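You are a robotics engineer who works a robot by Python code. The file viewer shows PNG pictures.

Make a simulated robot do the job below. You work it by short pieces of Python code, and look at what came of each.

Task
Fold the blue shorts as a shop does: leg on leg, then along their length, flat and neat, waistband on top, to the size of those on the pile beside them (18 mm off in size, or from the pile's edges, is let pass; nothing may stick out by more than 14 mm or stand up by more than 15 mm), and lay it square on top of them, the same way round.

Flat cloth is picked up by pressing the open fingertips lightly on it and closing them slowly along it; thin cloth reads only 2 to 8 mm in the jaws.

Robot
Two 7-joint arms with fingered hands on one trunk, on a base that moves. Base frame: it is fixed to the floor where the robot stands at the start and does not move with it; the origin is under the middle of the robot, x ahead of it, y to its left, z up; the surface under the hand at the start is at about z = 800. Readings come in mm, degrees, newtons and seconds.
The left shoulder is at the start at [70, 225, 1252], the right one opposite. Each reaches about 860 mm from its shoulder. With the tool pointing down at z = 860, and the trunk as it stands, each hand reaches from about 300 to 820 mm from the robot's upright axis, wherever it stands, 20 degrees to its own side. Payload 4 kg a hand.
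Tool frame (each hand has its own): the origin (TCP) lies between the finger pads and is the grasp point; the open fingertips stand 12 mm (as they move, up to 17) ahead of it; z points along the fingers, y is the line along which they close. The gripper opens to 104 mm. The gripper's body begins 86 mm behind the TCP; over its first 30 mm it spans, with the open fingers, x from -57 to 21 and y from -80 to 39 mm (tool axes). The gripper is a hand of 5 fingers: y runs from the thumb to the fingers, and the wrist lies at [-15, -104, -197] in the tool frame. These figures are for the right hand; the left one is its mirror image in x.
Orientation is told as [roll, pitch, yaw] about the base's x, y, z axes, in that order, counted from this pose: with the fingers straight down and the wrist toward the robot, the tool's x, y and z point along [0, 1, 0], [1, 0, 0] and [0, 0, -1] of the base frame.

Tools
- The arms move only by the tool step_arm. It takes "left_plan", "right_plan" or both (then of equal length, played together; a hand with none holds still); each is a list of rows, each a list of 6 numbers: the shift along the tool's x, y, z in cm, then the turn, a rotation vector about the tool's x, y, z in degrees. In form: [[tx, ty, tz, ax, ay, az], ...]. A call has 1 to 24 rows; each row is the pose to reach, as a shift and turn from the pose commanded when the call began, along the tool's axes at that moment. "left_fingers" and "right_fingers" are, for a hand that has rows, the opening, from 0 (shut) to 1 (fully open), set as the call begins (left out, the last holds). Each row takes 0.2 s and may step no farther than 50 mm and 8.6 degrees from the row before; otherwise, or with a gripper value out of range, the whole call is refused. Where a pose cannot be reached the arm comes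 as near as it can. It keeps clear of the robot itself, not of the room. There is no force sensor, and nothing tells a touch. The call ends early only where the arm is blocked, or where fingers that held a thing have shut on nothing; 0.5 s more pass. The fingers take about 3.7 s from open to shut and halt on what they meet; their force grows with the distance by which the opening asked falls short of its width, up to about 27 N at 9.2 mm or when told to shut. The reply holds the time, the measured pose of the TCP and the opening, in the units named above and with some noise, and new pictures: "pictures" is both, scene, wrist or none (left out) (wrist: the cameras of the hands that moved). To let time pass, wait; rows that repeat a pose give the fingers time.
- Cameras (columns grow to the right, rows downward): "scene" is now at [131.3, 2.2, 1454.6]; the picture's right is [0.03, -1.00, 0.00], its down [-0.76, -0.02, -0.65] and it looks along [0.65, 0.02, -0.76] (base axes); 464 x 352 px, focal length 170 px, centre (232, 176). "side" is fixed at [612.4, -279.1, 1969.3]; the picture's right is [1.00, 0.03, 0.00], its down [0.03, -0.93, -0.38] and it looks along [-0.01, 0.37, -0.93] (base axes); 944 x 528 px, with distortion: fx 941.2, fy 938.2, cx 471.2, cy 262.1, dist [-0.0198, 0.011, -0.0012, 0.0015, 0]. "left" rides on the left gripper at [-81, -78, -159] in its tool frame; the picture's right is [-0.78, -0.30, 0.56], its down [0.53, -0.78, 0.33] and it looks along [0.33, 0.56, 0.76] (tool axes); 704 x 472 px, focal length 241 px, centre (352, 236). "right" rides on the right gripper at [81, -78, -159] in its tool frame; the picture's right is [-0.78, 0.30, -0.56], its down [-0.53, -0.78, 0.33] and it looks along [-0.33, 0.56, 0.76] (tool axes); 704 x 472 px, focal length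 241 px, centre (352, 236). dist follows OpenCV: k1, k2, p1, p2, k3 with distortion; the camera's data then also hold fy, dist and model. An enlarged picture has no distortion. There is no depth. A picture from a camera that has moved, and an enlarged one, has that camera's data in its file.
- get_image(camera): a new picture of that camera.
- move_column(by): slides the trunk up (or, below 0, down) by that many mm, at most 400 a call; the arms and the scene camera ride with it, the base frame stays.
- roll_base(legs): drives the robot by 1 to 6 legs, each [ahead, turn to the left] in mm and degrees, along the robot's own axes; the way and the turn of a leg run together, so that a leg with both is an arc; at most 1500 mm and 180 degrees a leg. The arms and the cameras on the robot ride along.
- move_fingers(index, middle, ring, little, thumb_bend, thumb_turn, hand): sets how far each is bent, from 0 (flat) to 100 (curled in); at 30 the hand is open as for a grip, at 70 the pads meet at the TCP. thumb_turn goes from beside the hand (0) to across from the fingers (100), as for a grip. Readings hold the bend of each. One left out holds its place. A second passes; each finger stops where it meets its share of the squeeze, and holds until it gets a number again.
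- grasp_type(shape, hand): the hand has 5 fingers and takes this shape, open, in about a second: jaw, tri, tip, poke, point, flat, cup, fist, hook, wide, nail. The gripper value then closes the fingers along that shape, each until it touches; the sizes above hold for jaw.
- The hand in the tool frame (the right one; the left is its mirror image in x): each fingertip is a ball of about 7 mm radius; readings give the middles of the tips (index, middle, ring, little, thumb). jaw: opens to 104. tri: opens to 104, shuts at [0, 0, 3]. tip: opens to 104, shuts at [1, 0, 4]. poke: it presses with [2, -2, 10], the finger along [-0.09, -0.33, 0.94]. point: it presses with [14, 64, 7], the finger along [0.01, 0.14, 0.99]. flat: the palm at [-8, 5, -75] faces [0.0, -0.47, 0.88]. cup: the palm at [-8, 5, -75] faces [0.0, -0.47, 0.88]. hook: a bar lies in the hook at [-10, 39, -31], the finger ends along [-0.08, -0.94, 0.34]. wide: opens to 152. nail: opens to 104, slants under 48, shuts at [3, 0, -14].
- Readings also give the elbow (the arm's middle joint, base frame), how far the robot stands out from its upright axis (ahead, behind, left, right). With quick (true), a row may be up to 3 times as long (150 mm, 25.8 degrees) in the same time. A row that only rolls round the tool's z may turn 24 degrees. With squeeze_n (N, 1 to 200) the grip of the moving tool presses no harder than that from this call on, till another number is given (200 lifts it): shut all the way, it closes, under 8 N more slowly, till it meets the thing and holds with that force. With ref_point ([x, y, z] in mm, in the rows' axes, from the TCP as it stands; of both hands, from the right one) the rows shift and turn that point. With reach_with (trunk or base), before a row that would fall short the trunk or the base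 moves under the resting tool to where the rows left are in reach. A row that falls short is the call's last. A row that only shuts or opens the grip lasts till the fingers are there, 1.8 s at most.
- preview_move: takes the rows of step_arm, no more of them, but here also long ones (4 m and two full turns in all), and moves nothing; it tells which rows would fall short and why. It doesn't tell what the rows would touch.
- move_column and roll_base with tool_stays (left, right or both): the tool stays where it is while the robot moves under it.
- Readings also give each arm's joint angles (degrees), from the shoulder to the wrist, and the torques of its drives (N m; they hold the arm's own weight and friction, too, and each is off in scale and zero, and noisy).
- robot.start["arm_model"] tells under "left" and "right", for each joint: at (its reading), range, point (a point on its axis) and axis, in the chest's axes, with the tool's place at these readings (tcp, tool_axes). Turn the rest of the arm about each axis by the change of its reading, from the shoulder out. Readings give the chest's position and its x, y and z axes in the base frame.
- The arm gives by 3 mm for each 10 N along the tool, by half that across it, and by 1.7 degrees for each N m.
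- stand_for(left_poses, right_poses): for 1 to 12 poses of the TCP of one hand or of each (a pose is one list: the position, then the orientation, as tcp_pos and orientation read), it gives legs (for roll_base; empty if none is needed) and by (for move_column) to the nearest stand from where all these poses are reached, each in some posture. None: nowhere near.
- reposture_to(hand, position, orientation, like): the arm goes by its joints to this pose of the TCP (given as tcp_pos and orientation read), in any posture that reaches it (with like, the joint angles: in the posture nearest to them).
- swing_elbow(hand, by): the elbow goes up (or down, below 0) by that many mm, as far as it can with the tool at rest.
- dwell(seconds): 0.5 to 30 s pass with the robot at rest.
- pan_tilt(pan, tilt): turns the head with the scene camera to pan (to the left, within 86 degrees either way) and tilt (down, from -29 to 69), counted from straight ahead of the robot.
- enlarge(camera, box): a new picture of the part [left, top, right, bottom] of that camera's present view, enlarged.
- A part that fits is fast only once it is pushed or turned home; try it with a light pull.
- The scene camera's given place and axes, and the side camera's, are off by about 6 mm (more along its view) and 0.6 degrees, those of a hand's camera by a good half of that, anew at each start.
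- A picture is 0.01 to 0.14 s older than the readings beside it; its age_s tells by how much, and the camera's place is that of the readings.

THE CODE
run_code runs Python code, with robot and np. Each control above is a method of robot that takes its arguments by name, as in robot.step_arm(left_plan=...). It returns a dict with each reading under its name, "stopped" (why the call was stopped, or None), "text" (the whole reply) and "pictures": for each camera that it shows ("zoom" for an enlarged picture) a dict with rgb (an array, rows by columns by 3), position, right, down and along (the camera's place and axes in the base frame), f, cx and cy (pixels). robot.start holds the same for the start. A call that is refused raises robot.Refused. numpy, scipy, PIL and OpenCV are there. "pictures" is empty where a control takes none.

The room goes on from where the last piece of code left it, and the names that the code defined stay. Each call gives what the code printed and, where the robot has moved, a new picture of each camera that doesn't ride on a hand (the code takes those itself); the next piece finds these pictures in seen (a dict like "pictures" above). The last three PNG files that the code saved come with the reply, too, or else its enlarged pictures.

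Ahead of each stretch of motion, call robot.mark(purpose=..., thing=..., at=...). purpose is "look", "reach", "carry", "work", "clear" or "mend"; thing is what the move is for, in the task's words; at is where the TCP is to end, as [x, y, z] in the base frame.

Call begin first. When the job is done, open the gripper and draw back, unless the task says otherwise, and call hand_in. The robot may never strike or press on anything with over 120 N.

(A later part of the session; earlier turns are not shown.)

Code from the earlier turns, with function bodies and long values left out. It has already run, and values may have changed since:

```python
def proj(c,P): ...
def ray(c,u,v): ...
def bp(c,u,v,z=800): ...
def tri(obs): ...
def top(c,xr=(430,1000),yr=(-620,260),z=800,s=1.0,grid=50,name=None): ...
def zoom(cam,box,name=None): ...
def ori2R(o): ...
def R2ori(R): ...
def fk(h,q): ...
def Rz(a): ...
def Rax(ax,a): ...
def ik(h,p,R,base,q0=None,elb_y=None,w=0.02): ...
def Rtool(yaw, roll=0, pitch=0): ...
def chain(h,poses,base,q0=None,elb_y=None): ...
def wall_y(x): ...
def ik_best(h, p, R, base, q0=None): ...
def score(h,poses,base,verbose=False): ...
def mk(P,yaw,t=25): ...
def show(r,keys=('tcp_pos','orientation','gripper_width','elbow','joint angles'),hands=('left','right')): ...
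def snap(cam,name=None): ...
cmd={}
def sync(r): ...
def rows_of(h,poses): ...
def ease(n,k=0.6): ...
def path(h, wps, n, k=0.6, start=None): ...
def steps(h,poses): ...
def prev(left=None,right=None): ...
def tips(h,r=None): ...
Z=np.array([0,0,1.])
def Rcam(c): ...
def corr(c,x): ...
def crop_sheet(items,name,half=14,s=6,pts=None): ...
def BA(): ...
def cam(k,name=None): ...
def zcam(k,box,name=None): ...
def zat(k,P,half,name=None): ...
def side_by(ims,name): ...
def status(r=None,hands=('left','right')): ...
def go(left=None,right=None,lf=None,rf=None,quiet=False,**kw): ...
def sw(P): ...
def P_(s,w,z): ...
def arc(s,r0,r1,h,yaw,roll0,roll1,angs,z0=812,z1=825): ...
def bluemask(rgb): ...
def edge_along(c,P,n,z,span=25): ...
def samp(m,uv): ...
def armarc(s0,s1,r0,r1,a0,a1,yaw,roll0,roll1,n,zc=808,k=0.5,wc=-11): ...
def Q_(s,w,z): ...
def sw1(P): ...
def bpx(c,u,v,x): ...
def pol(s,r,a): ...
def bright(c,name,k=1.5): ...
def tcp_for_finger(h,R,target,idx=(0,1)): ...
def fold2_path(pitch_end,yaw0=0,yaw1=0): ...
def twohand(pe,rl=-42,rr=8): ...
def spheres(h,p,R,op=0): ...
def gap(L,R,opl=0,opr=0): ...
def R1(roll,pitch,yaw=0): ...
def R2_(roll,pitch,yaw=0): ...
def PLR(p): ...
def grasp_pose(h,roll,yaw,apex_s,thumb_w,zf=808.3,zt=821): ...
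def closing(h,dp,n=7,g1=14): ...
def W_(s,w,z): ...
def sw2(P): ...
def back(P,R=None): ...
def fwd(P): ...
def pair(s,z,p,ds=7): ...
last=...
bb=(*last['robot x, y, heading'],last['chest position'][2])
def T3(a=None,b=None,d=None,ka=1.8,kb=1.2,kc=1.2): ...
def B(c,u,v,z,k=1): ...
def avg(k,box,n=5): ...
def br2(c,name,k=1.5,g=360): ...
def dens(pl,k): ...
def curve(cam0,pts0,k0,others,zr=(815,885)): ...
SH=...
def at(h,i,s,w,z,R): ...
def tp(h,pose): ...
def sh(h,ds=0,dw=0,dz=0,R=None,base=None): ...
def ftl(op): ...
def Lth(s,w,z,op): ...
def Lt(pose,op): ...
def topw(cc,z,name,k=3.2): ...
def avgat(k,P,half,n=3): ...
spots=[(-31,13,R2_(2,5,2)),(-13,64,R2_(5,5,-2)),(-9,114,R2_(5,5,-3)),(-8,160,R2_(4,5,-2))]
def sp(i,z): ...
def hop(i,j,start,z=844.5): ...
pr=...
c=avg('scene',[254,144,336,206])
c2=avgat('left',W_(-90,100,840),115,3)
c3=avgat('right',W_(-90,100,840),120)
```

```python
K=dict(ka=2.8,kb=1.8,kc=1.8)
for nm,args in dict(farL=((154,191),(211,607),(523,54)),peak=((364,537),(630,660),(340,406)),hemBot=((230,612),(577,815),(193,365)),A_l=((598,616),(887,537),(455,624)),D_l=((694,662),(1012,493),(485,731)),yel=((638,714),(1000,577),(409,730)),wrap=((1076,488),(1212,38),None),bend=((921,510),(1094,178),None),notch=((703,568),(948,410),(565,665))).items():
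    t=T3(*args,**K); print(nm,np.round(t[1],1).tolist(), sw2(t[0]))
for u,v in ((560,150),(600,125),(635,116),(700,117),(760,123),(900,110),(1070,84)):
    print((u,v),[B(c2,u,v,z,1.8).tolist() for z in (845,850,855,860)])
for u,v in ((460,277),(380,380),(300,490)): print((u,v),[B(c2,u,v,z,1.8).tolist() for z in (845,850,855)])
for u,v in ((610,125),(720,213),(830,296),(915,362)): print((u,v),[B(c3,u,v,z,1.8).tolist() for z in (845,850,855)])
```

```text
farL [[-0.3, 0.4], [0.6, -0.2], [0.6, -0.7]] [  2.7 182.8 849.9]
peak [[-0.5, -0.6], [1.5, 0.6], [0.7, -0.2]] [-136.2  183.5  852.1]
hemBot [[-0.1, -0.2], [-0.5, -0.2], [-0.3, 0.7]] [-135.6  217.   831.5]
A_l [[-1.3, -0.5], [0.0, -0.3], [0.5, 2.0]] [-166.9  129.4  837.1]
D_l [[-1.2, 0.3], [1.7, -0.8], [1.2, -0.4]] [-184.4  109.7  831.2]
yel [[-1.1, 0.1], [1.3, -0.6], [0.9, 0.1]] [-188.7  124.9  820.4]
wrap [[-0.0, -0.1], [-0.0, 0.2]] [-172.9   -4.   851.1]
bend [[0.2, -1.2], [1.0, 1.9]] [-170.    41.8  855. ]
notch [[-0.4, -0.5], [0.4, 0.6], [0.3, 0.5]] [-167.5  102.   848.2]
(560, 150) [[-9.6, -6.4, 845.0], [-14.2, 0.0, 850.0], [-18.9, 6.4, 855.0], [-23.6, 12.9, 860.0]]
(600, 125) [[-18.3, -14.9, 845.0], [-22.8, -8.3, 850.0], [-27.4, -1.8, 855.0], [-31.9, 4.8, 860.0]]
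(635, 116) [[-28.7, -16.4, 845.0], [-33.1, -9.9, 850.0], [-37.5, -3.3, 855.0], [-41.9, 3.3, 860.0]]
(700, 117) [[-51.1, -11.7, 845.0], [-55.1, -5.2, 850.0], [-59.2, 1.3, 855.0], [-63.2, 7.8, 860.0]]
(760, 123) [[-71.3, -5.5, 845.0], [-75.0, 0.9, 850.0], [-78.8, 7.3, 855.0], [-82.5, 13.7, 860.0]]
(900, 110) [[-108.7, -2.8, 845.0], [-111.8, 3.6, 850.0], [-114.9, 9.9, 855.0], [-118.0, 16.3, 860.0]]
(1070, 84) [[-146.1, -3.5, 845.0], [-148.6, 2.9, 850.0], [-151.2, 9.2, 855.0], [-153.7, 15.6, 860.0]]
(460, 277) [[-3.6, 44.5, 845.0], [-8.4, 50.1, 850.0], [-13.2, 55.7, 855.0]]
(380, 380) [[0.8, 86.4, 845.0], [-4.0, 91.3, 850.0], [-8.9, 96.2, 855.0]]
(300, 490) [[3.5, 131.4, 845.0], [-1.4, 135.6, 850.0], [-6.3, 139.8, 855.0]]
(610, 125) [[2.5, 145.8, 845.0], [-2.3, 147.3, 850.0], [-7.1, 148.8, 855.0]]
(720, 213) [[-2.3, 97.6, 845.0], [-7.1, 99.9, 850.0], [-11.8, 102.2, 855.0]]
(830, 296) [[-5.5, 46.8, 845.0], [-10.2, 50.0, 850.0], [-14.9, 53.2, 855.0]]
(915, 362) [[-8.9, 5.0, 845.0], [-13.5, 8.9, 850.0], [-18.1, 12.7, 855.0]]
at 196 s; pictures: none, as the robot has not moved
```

```python
SH['right']=np.array(last['right_fingertips']); print(SH['right'])
def roll_plan(sf,wf,yaw,drag,roll=5,zt=846.8,ztp=845.2,zf=843.0):
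    best=min(np.arange(-5,5,0.05),key=lambda p:abs((R2_(roll,p,yaw)@(SH['right'][1]-SH['right'][4]))[2]-(zf-ztp)))
    Rp=R2_(roll,best,yaw); Ru=R2_(roll,best-16,yaw)
    th=sw2(W_(sf,wf,zf)+Rp@(SH['right'][4]-SH['right'][1])); s,w=th[0],th[1]
    return dict(above=at('right',4,s+drag,w,880,Ru),land=at('right',4,s+drag,w,zt,Ru),drag=at('right',4,s,w,zt,Ru),mid=at('right',4,s,w,(zt+ztp)/2,R2_(roll,best-8,yaw)),press=at('right',4,s,w,ztp,Rp))
M=roll_plan(-19,88,-2,20)
for k,v in M.items(): print(k,tp('right',v)[[0,1,2,4]].tolist())
pr=path('right',[(M['above'][0]+np.array([-15,10,45.]),M['above'][1]),M['above'],M['land']],12)
pr+=path('right',[M['drag']],6,start=pr[-1])
prev(None,pr)
q=np.array(last['right_joint angles'])
for k,v in M.items():
    q,e,pts=ik('right',*v,bb,q); print(k,q.round(),round(e,1),pts[3:].round().tolist(),gap(cmd['left'],v,104,104))
a,ra=spheres('right',*M['drag'],104); print((a[:,2]-ra).round())
```

```text
[[  5.5  58.9   2.5]
 [-11.5  58.6   4.4]
 [-28.5  59.4   0.4]
 [-42.9  55.1 -18. ]
 [  1.1 -59.4   1.8]]
above [[-3.1, 104.7, 913.8], [-2.9, 88.0, 910.3], [-3.5, 70.7, 912.7], [-116.5, 104.4, 880.0]]
land [[-3.1, 104.7, 880.6], [-2.9, 88.0, 877.1], [-3.5, 70.7, 879.5], [-116.5, 104.4, 846.8]]
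drag [[-23.1, 104.7, 880.6], [-22.9, 88.0, 877.1], [-23.5, 70.7, 879.5], [-136.5, 104.4, 846.8]]
mid [[-19.5, 104.7, 863.6], [-19.8, 88.0, 860.2], [-20.0, 70.7, 862.7], [-136.5, 104.4, 846.0]]
press [[-18.2, 104.7, 846.4], [-19.0, 88.0, 843.0], [-18.8, 70.7, 845.5], [-136.5, 104.4, 845.2]]
R steps (np.float64(23.4), np.float64(1.8))
every row is in reach
right fingertips at the last pose, as now bent (base frame): [[869.0, -344.0, 880.0], [870.0, -360.0, 878.0], [871.0, -378.0, 880.0], [863.0, -395.0, 895.0], [755.0, -353.0, 847.0]]
above [ 38.  32. -26.  88.  42. -57.   8.] 0.0 [[383.0, -416.0, 959.0], [482.0, -416.0, 981.0], [677.0, -388.0, 1055.0], [722.0, -383.0, 1023.0]] (172, 9, 19)
land [ 36.  31. -27.  85.  42. -52.   6.] 0.0 [[376.0, -410.0, 949.0], [477.0, -412.0, 963.0], [677.0, -388.0, 1022.0], [722.0, -383.0, 990.0]] (175, 8, 19)
drag [ 33.  33. -25.  90.  42. -53.   8.] 0.0 [[358.0, -418.0, 946.0], [458.0, -418.0, 960.0], [658.0, -390.0, 1022.0], [702.0, -384.0, 990.0]] (182, 8, 19)
mid [ 38.  32. -28.  85.  43. -61.   7.] 0.0 [[383.0, -414.0, 957.0], [483.0, -415.0, 972.0], [683.0, -388.0, 1034.0], [722.0, -383.0, 995.0]] (173, 8, 19)
press [ 43.  29. -31.  79.  44. -68.   7.] 0.0 [[408.0, -408.0, 970.0], [508.0, -410.0, 983.0], [710.0, -386.0, 1041.0], [743.0, -381.0, 998.0]] (167, 8, 19)
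[872. 870. 872. 883. 835. 851. 889. 913. 895. 917. 929. 925. 921. 905. 930. 927. 928. 952. 978. 982. 996. 994.]
at 198 s; pictures: scene, side
```

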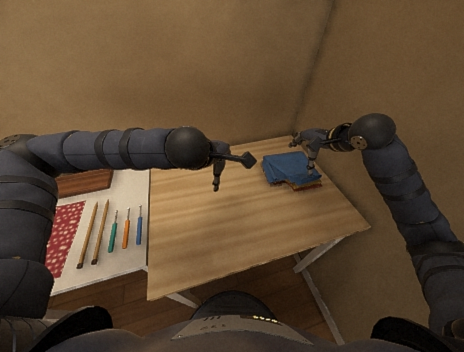

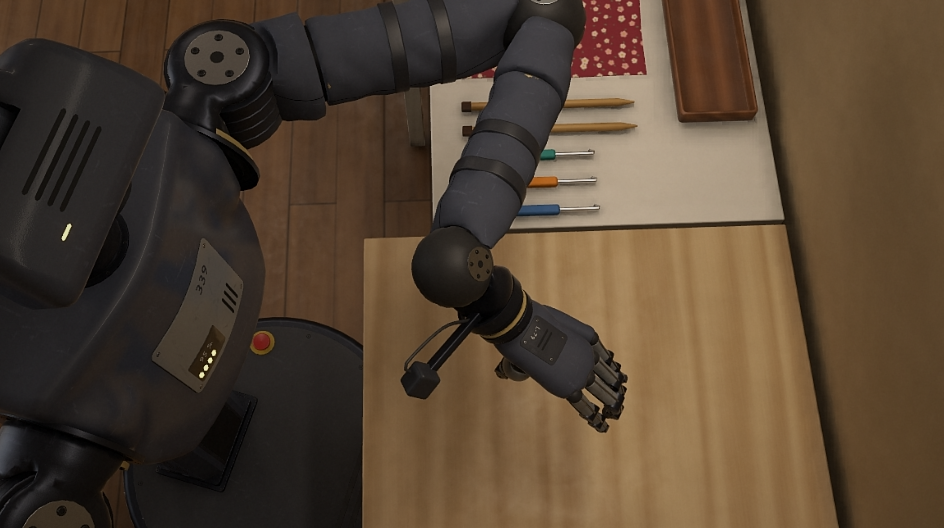

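```python
robot.mark(purpose='work',thing='blue shorts (draw the waistband to the pile edge)',at=[float(v) for v in pr[-1][0]])
r=go(None,pr)
print(np.round([sw2(t) for t in tips('right')],1))
c=avg('scene',[254,144,336,206],3); br2(c,'a.png',2.8)
c2=avgat('left',W_(-100,100,840),125,2); br2(c2,'b.png',1.8,320)
c3=avg('right',[150,130,650,465],2); br2(c3,'c.png',1.8,320)
```

```text
right tcp [811.9, -350.9, 865.9] err [-0.7  0.2  0.4] [-0.1  0.   0.2] w 99.5 elbow [358.0, -419.0, 943.0] q [32.0, 33.4, -24.7, 91.3, 41.5, -53.7, 7.9]
[[ -23.8  105.2  880.9]
 [ -23.6   88.4  877.5]
 [ -24.1   71.1  880. ]
 [ -33.6   55.4  895. ]
 [-142.   103.1  848.9]]
at 203 s; pictures: scene, side, a.png, b.png, c.png
```

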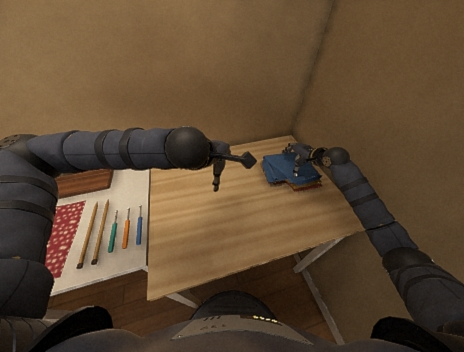

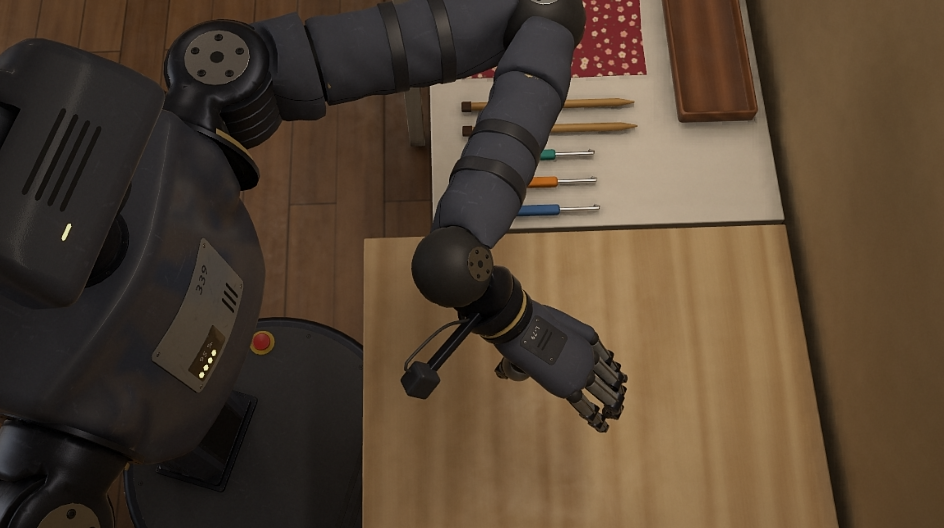

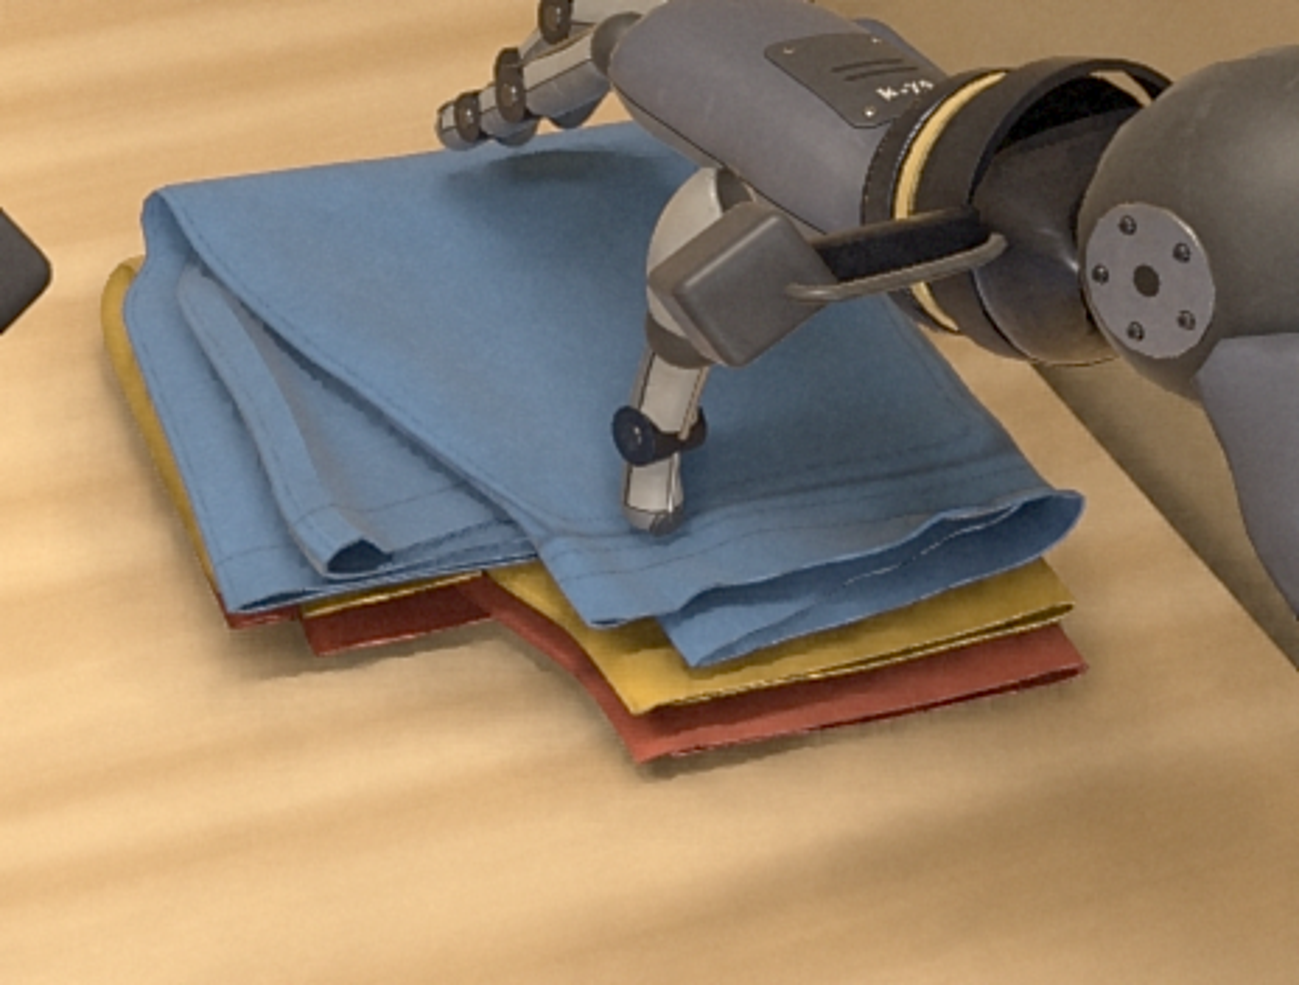

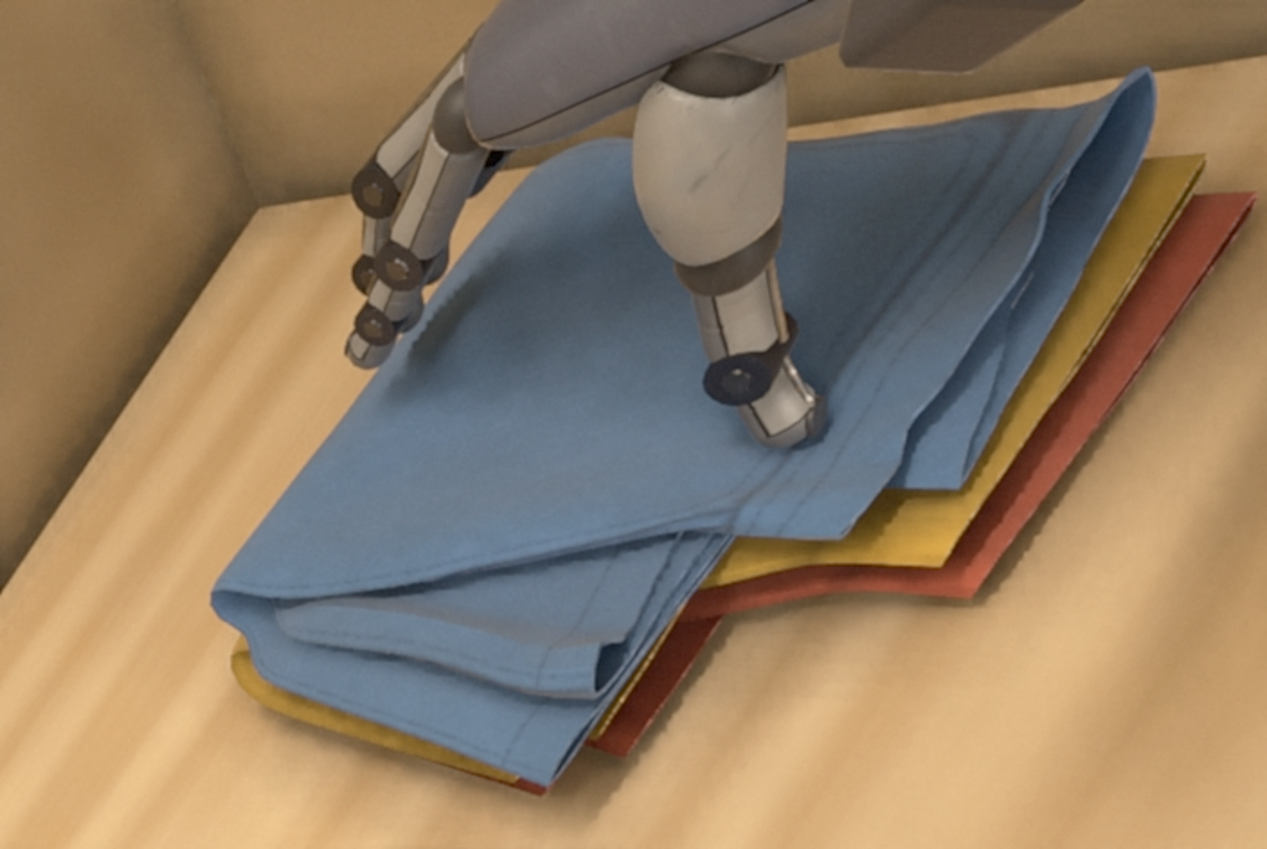

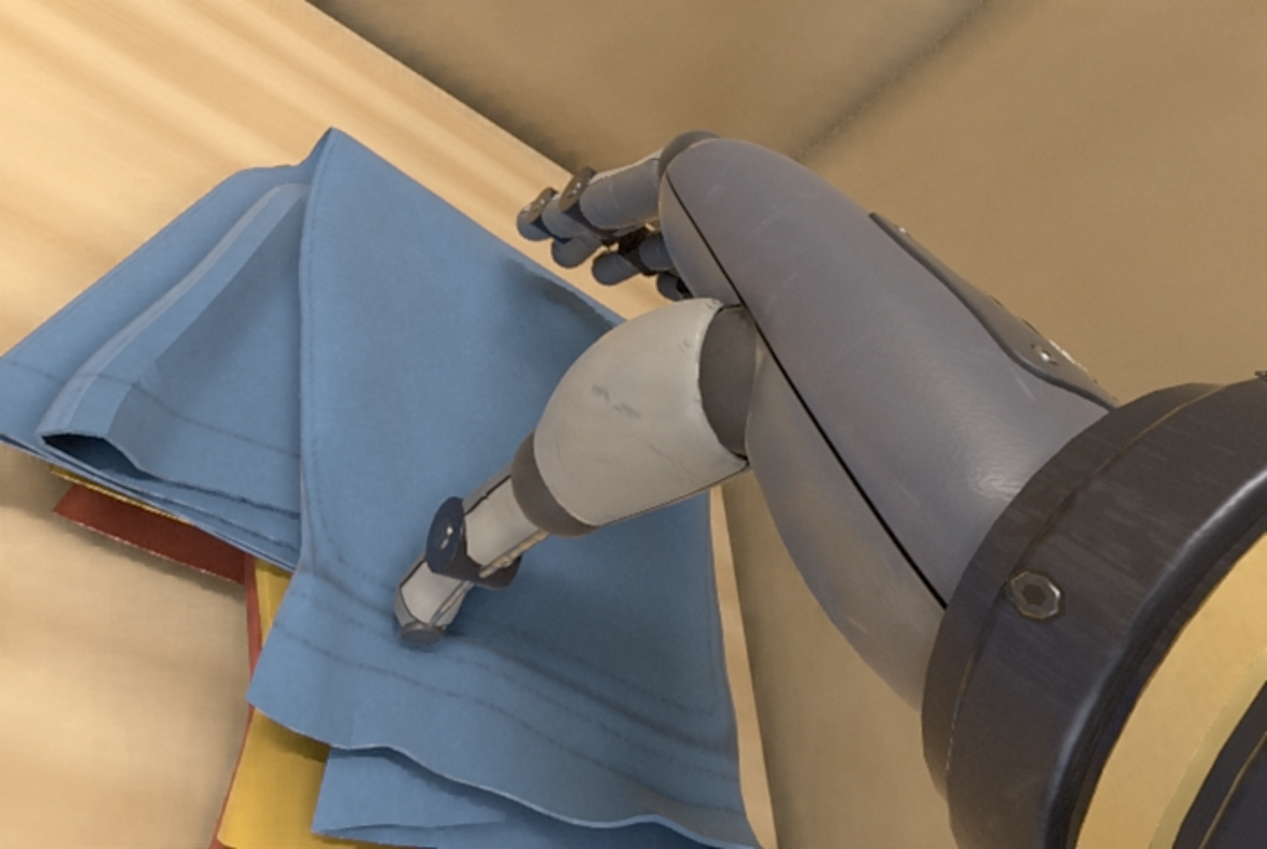

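```python
SH['left']=np.array([[-8,3,4],[11,3,4.4],[28,4,0],[43,5.6,-12],[0.4,-3,2.1]])
SH['right']=np.array([[5.5,6.7,4],[-11.3,2.9,4.4],[-28,4,0],[-43.4,5.6,-12],[-0.4,-3.1,2.1]])
qL=np.array(last['left_joint angles']); qR=np.array(last['right_joint angles'])
def body(h,pose,q0):
    q,e,pts=ik(h,*pose,bb,q0); a,ra=spheres(h,*pose,0)
    el=pts[3]; wr=pts[5]
    F=np.array([el+(wr-el)*t for t in np.linspace(0,1,9)])
    return np.vstack([a,F]),np.r_[ra,np.full(9,46.)],q,e,pts
def gap2(A,B_):
    D=np.linalg.norm(A[0][:,None]-B_[0][None],axis=-1)-A[1][:,None]-B_[1][None]; i,j=np.unravel_index(D.argmin(),D.shape); return round(D.min()),int(i),int(j)
for (rl,pt,yw) in ((-9,-6,-75),(-18,-6,-75),(-18,-6,-85),(-22,-10,-75),(-14,-6,-85)):
    Lp=at('left',0,-150,102,845,R2_(rl,pt,yw)); Lb=body('left',Lp,np.array([73,-7,-92,59,58,-36,19.]))
    print('L',rl,pt,yw,Lb[2].round(),round(Lb[3],1),'low',(Lb[0][:,2]-Lb[1])[4:9].round(),tp('left',Lp)[:,2])
    for pR,yR in ((12,0),(22,0)):
        out=[]
        for s,w in ((-22,13),(-19,64),(-17,114),(-16,160)):
            Rb=body('right',at('right',1,s,w,845,R2_(4 if w>20 else 1,pR,yR)),np.array([50,25,-30,60,45,-80,0.])); out.append((gap2(Lb,Rb),round(Rb[3],1),int(Rb[2][3]),int(Rb[2][5])))
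        print('   R',pR,yR,out)
```

```text
L -9 -6 -75 [ 73. -10. -91.  53.  63. -35.  12.] 0.0 low [835. 852. 879. 904. 860.] [845.  845.8 851.3 864.3 846.3]
   R 12 0 [((48, 12, 6), np.float64(0.0), 27, -68), ((16, 12, 6), np.float64(0.0), 38, -72), ((17, 19, 25), np.float64(0.0), 47, -74), ((-8, 19, 25), np.float64(0.0), 52, -76)]
   R 22 0 [((56, 12, 6), np.float64(19.5), 7, -68), ((28, 12, 6), np.float64(8.9), 7, -70), ((30, 19, 24), np.float64(0.1), 18, -74), ((5, 30, 26), np.float64(0.0), 31, -79)]
L -18 -6 -75 [ 70.  -5. -91.  58.  57. -26.  17.] 0.0 low [833. 847. 868. 893. 862.] [845.  845.  849.9 862.1 845. ]
   R 12 0 [((58, 12, 6), np.float64(0.0), 27, -68), ((23, 12, 6), np.float64(0.0), 38, -72), ((14, 12, 6), np.float64(0.0), 47, -74), ((21, 19, 25), np.float64(0.0), 52, -76)]
   R 22 0 [((65, 12, 6), np.float64(19.5), 7, -68), ((34, 12, 6), np.float64(8.9), 7, -70), ((27, 12, 6), np.float64(0.1), 18, -74), ((31, 19, 24), np.float64(0.0), 31, -79)]
L -18 -6 -85 [ 68.  -6. -86.  54.  76. -27. -14.] 0.0 low [833. 848. 869. 893. 862.] [845.  846.1 851.9 864.9 845.6]
   R 12 0 [((52, 13, 6), np.float64(0.0), 27, -68), ((21, 12, 6), np.float64(0.0), 38, -72), ((20, 12, 6), np.float64(0.0), 47, -74), ((21, 16, 28), np.float64(0.0), 52, -76)]
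   R 22 0 [((60, 12, 6), np.float64(19.5), 7, -68), ((33, 12, 6), np.float64(8.9), 7, -70), ((32, 12, 6), np.float64(0.1), 18, -74), ((32, 17, 27), np.float64(0.0), 31, -79)]
L -22 -10 -75 [ 66.  -3. -87.  62.  44. -23.  21.] 0.0 low [832. 845. 862. 886. 863.] [845.  846.  851.7 864.3 844.9]
   R 12 0 [((62, 13, 6), np.float64(0.0), 27, -68), ((29, 13, 6), np.float64(0.0), 38, -72), ((18, 12, 6), np.float64(0.0), 47, -74), ((31, 16, 28), np.float64(0.0), 52, -76)]
   R 22 0 [((70, 13, 6), np.float64(19.5), 7, -68), ((41, 12, 6), np.float64(8.9), 7, -70), ((31, 12, 6), np.float64(0.1), 18, -74), ((44, 16, 27), np.float64(0.0), 31, -79)]
L -14 -6 -85 [ 69.  -8. -86.  51.  75. -31. -13.] 0.0 low [834. 850. 874. 899. 861.] [845.  846.2 852.1 865.3 846. ]
   R 12 0 [((48, 12, 6), np.float64(0.0), 27, -68), ((18, 12, 6), np.float64(0.0), 38, -72), ((22, 15, 7), np.float64(0.0), 47, -74), ((14, 17, 28), np.float64(0.0), 52, -76)]
   R 22 0 [((56, 12, 6), np.float64(19.5), 7, -68), ((31, 12, 6), np.float64(8.9), 7, -70), ((34, 12, 6), np.float64(0.1), 18, -74), ((20, 17, 27), np.float64(0.0), 31, -79)]
at 203 s; pictures: none, as the robot has not moved
```

```python
RL=R2_(-18,-6,-80); RRr=R2_(3,2,4)
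Lw=[(np.array([760,-200,960.]),R2_(-12,-6,-58)),at('left',0,-118,110,890,RL),at('left',0,-119,103,866,RL),at('left',0,-119,103,843.5,RL)]
Rw=[sh('right',0,-3,22),at('right',1,-105,40,905,R2_(3,-4,2)),at('right',1,-116,20,875,RRr),at('right',1,-117,20,844.5,RRr)]
pl=path('left',Lw,23); pr=path('right',Rw,23)
ops=[max(0,100-28*0.2*(i+1)+6) for i in range(23)]
print([gap(a,b,o,o)[0] for a,b,o in zip(pl,pr,ops)])
print([int((lambda a,ra:(a[:,2]-ra).min())(*spheres('left',*p_,o))) for p_,o in zip(pl,ops)])
print([int((lambda a,ra:(a[:,2]-ra).min())(*spheres('right',*p_,o))) for p_,o in zip(pr,ops)])
prev(pl,pr)
```

```text
[175, 168, 159, 149, 138, 127, 118, 111, 105, 101, 95, 90, 84, 75, 63, 53, 44, 37, 35, 31, 31, 32, 32]
[989, 987, 984, 981, 977, 972, 966, 961, 954, 947, 940, 933, 925, 918, 910, 902, 893, 884, 874, 861, 849, 839, 831]
[839, 845, 852, 858, 863, 868, 873, 878, 883, 887, 890, 893, 894, 893, 886, 878, 869, 862, 856, 850, 845, 840, 836]
L steps (np.float64(24.8), np.float64(3.6))
R steps (np.float64(10.7), np.float64(1.7))
every row is in reach
left fingertips at the last pose, as now bent (base frame): [[786.0, -402.0, 862.0], [803.0, -400.0, 862.0], [819.0, -395.0, 867.0], [831.0, -383.0, 885.0], [769.0, -292.0, 826.0]]
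right fingertips at the last pose, as now bent (base frame): [[834.0, -410.0, 845.0], [836.0, -427.0, 843.0], [840.0, -444.0, 846.0], [838.0, -460.0, 863.0], [714.0, -433.0, 852.0]]
at 205 s; pictures: scene, side
```

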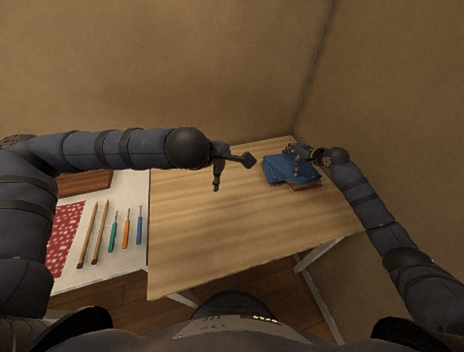

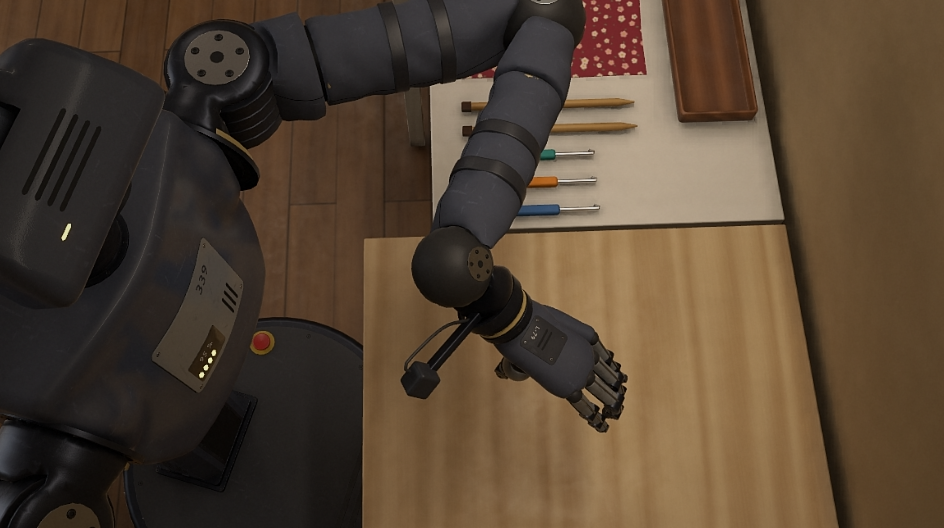

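```python
pl=path('left',Lw[:3],18)
p0=[sh('right',0,0,6),sh('right',0,-2,17)]
pr=p0+path('right',[at('right',1,-105,40,903,R2_(3,-4,2)),at('right',1,-116,20,880,RRr),at('right',1,-117,20,866,RRr)],16,k=0.3,start=p0[-1])
print([gap(a,b,o,o)[0] for a,b,o in zip(pl,pr,ops)])
robot.mark(purpose='reach',thing='blue shorts (draw the waistband to the pile edge)',at=[float(v) for v in pl[-1][0]])
r=go(pl,pr,lf=0,rf=0)
print(np.round([sw2(t) for t in tips('left')],1)); print(np.round([sw2(t) for t in tips('right')],1))
print(last['left_fingertips'],last['right_fingertips'])
c2=avg('left',[230,150,490,470],2); br2(c2,'b.png',1.8,320)
c3=avg('right',[80,110,480,420],2); br2(c3,'c.png',1.8,320)
```

```text
[173, 164, 155, 145, 134, 124, 115, 106, 96, 86, 74, 56, 44, 37, 34, 33, 32, 31]
left tcp [780.5, -346.1, 868.9] err [ 0.  -0.2 -0.3] [ 0.1  0.2 -0.1] w 0.0 elbow [640.0, 99.0, 1075.0] q [73.0, -6.0, -89.5, 51.3, 80.6, -25.7, -9.7]
right tcp [776.9, -423.8, 870.6] err [ 0.1  0.  -0.5] [-0.1  0.2  0.1] w 0.0 elbow [383.0, -449.0, 992.0] q [43.8, 38.6, -27.5, 79.2, 55.7, -72.5, -6.2]
[[-117.   101.8  866.1]
 [ -99.7  106.   867.1]
 [ -85.3  108.9  871.4]
 [ -64.9   78.8  895.8]
 [-113.   115.1  863.2]]
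[[-117.    37.2  866.9]
 [-116.6   20.6  865.9]
 [-114.7    4.4  869.3]
 [ -74.2   -9.9  878.6]
 [-127.3   31.4  867.4]]
[[-6.2, 4.3, 4.1], [11.6, 3.2, 3.5], [26.5, 3.8, -0.1], [42.8, 42.7, -11.9], [-0.2, -8.5, 3.2]] [[5.9, 4.0, 3.9], [-10.7, 3.2, 4.0], [-26.8, 3.8, -0.3], [-43.3, 42.9, -11.9], [0.9, -6.7, 3.5]]
at 209 s; pictures: scene, side, b.png, c.png
```

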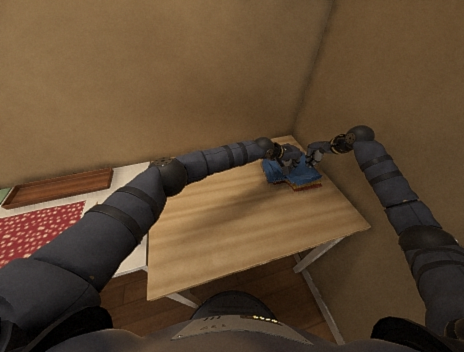

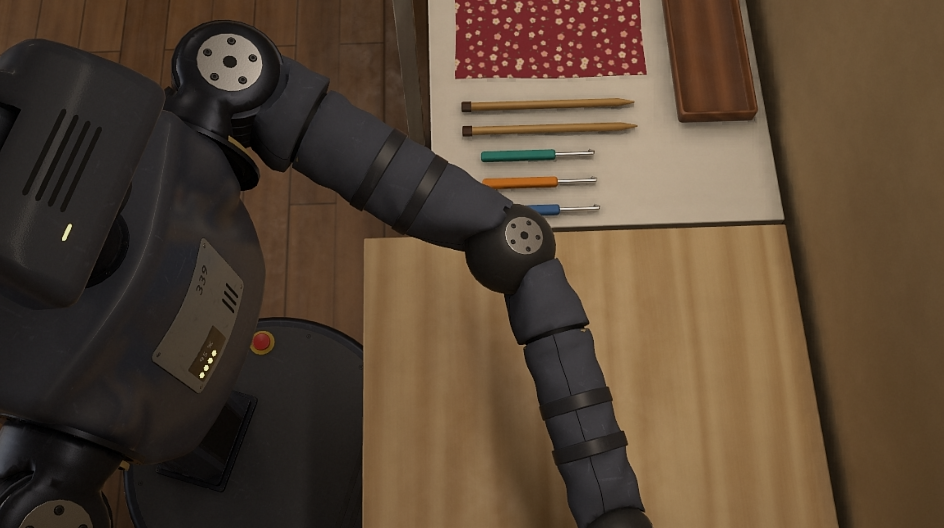

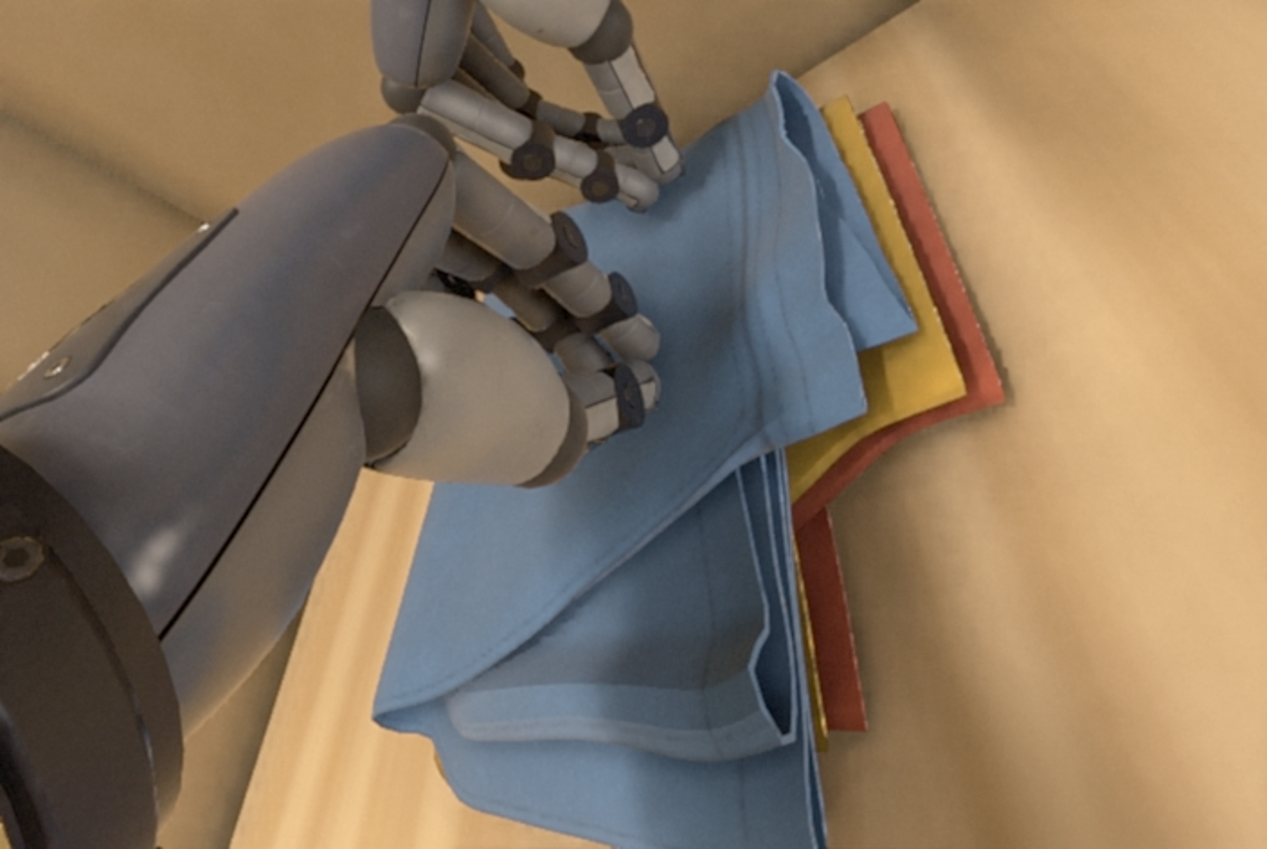

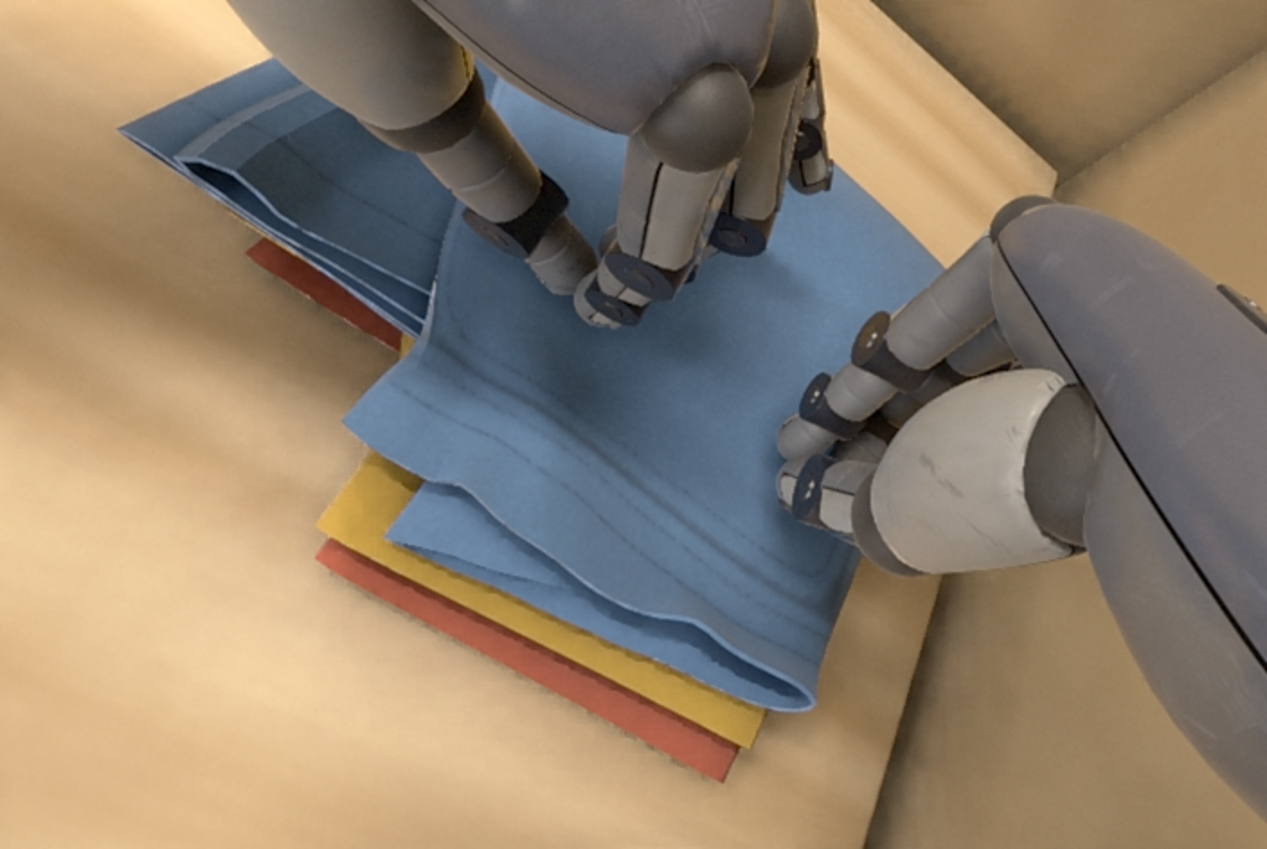

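```python
SH['left']=np.array([[-6.2,4.3,4.1],[11.6,3.2,3.5],[26.5,3.8,-0.1],[43,5.6,-12],[-0.2,-8.5,3.2]])
SH['right']=np.array([[5.9,4,3.9],[-10.7,3.2,4],[-26.8,3.8,-0.3],[-43.4,5.6,-12],[0.9,-6.7,3.5]])
RL=R2_(-13,-4,-82)
pl=path('left',[at('left',0,-118,103,844,RL)],4); pr=path('right',[at('right',1,-117,20,844.5,RRr)],4)
pl+=path('left',[at('left',0,-144,103,843.5,RL)],9,start=pl[-1]); pr+=path('right',[at('right',1,-135,20,844.2,RRr)],9,start=pr[-1])
print(tp('left',pl[-1]),[gap(a,b)[0] for a,b in zip(pl,pr)])
robot.mark(purpose='work',thing='blue shorts (draw the waistband to the pile edge)',at=[float(v) for v in pl[-1][0]])
r=go(pl,pr)
print(np.round([sw2(t) for t in tips('left')],1)); print(np.round([sw2(t) for t in tips('right')],1))
c=avg('scene',[254,144,336,206],3); br2(c,'a.png',2.8)
c2=avg('left',[210,140,510,472],2); br2(c2,'b.png',1.8,320)
c3=avg('right',[80,110,480,420],2); br2(c3,'c.png',1.8,320)
```

```text
[[-144.   103.   843.5]
 [-126.6  106.6  844.5]
 [-112.   108.9  848.7]
 [ -96.2  112.   861.3]
 [-139.7  116.4  841.6]] [32, 30, 29, 28, 28, 28, 28, 28, 28, 29, 29, 29, 29]
left tcp [754.3, -346.9, 848.6] err [0.5 0.1 1.9] [-0.  -0.4  0.1] w 0.0 elbow [635.0, 88.0, 1078.0] q [73.3, -8.0, -92.9, 51.5, 79.4, -28.9, -5.9]
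right tcp [758.0, -425.2, 849.7] err [-0.6  0.3  0.8] [-0.   0.1  0.1] w 0.0 elbow [361.0, -453.0, 983.0] q [38.9, 40.5, -26.5, 82.3, 56.0, -70.2, -6.0]
[[-145.   103.3  845.4]
 [-126.6  108.8  845.4]
 [-111.1  112.3  849.7]
 [ -93.    83.9  871.2]
 [-137.9  110.9  847.1]]
[[-138.9   39.1  847.1]
 [-137.9   19.6  844.7]
 [-138.8    3.8  848.6]
 [ -97.5  -10.   856.7]
 [-141.8   28.9  848.5]]
at 213 s; pictures: scene, side, a.png, b.png, c.png
```

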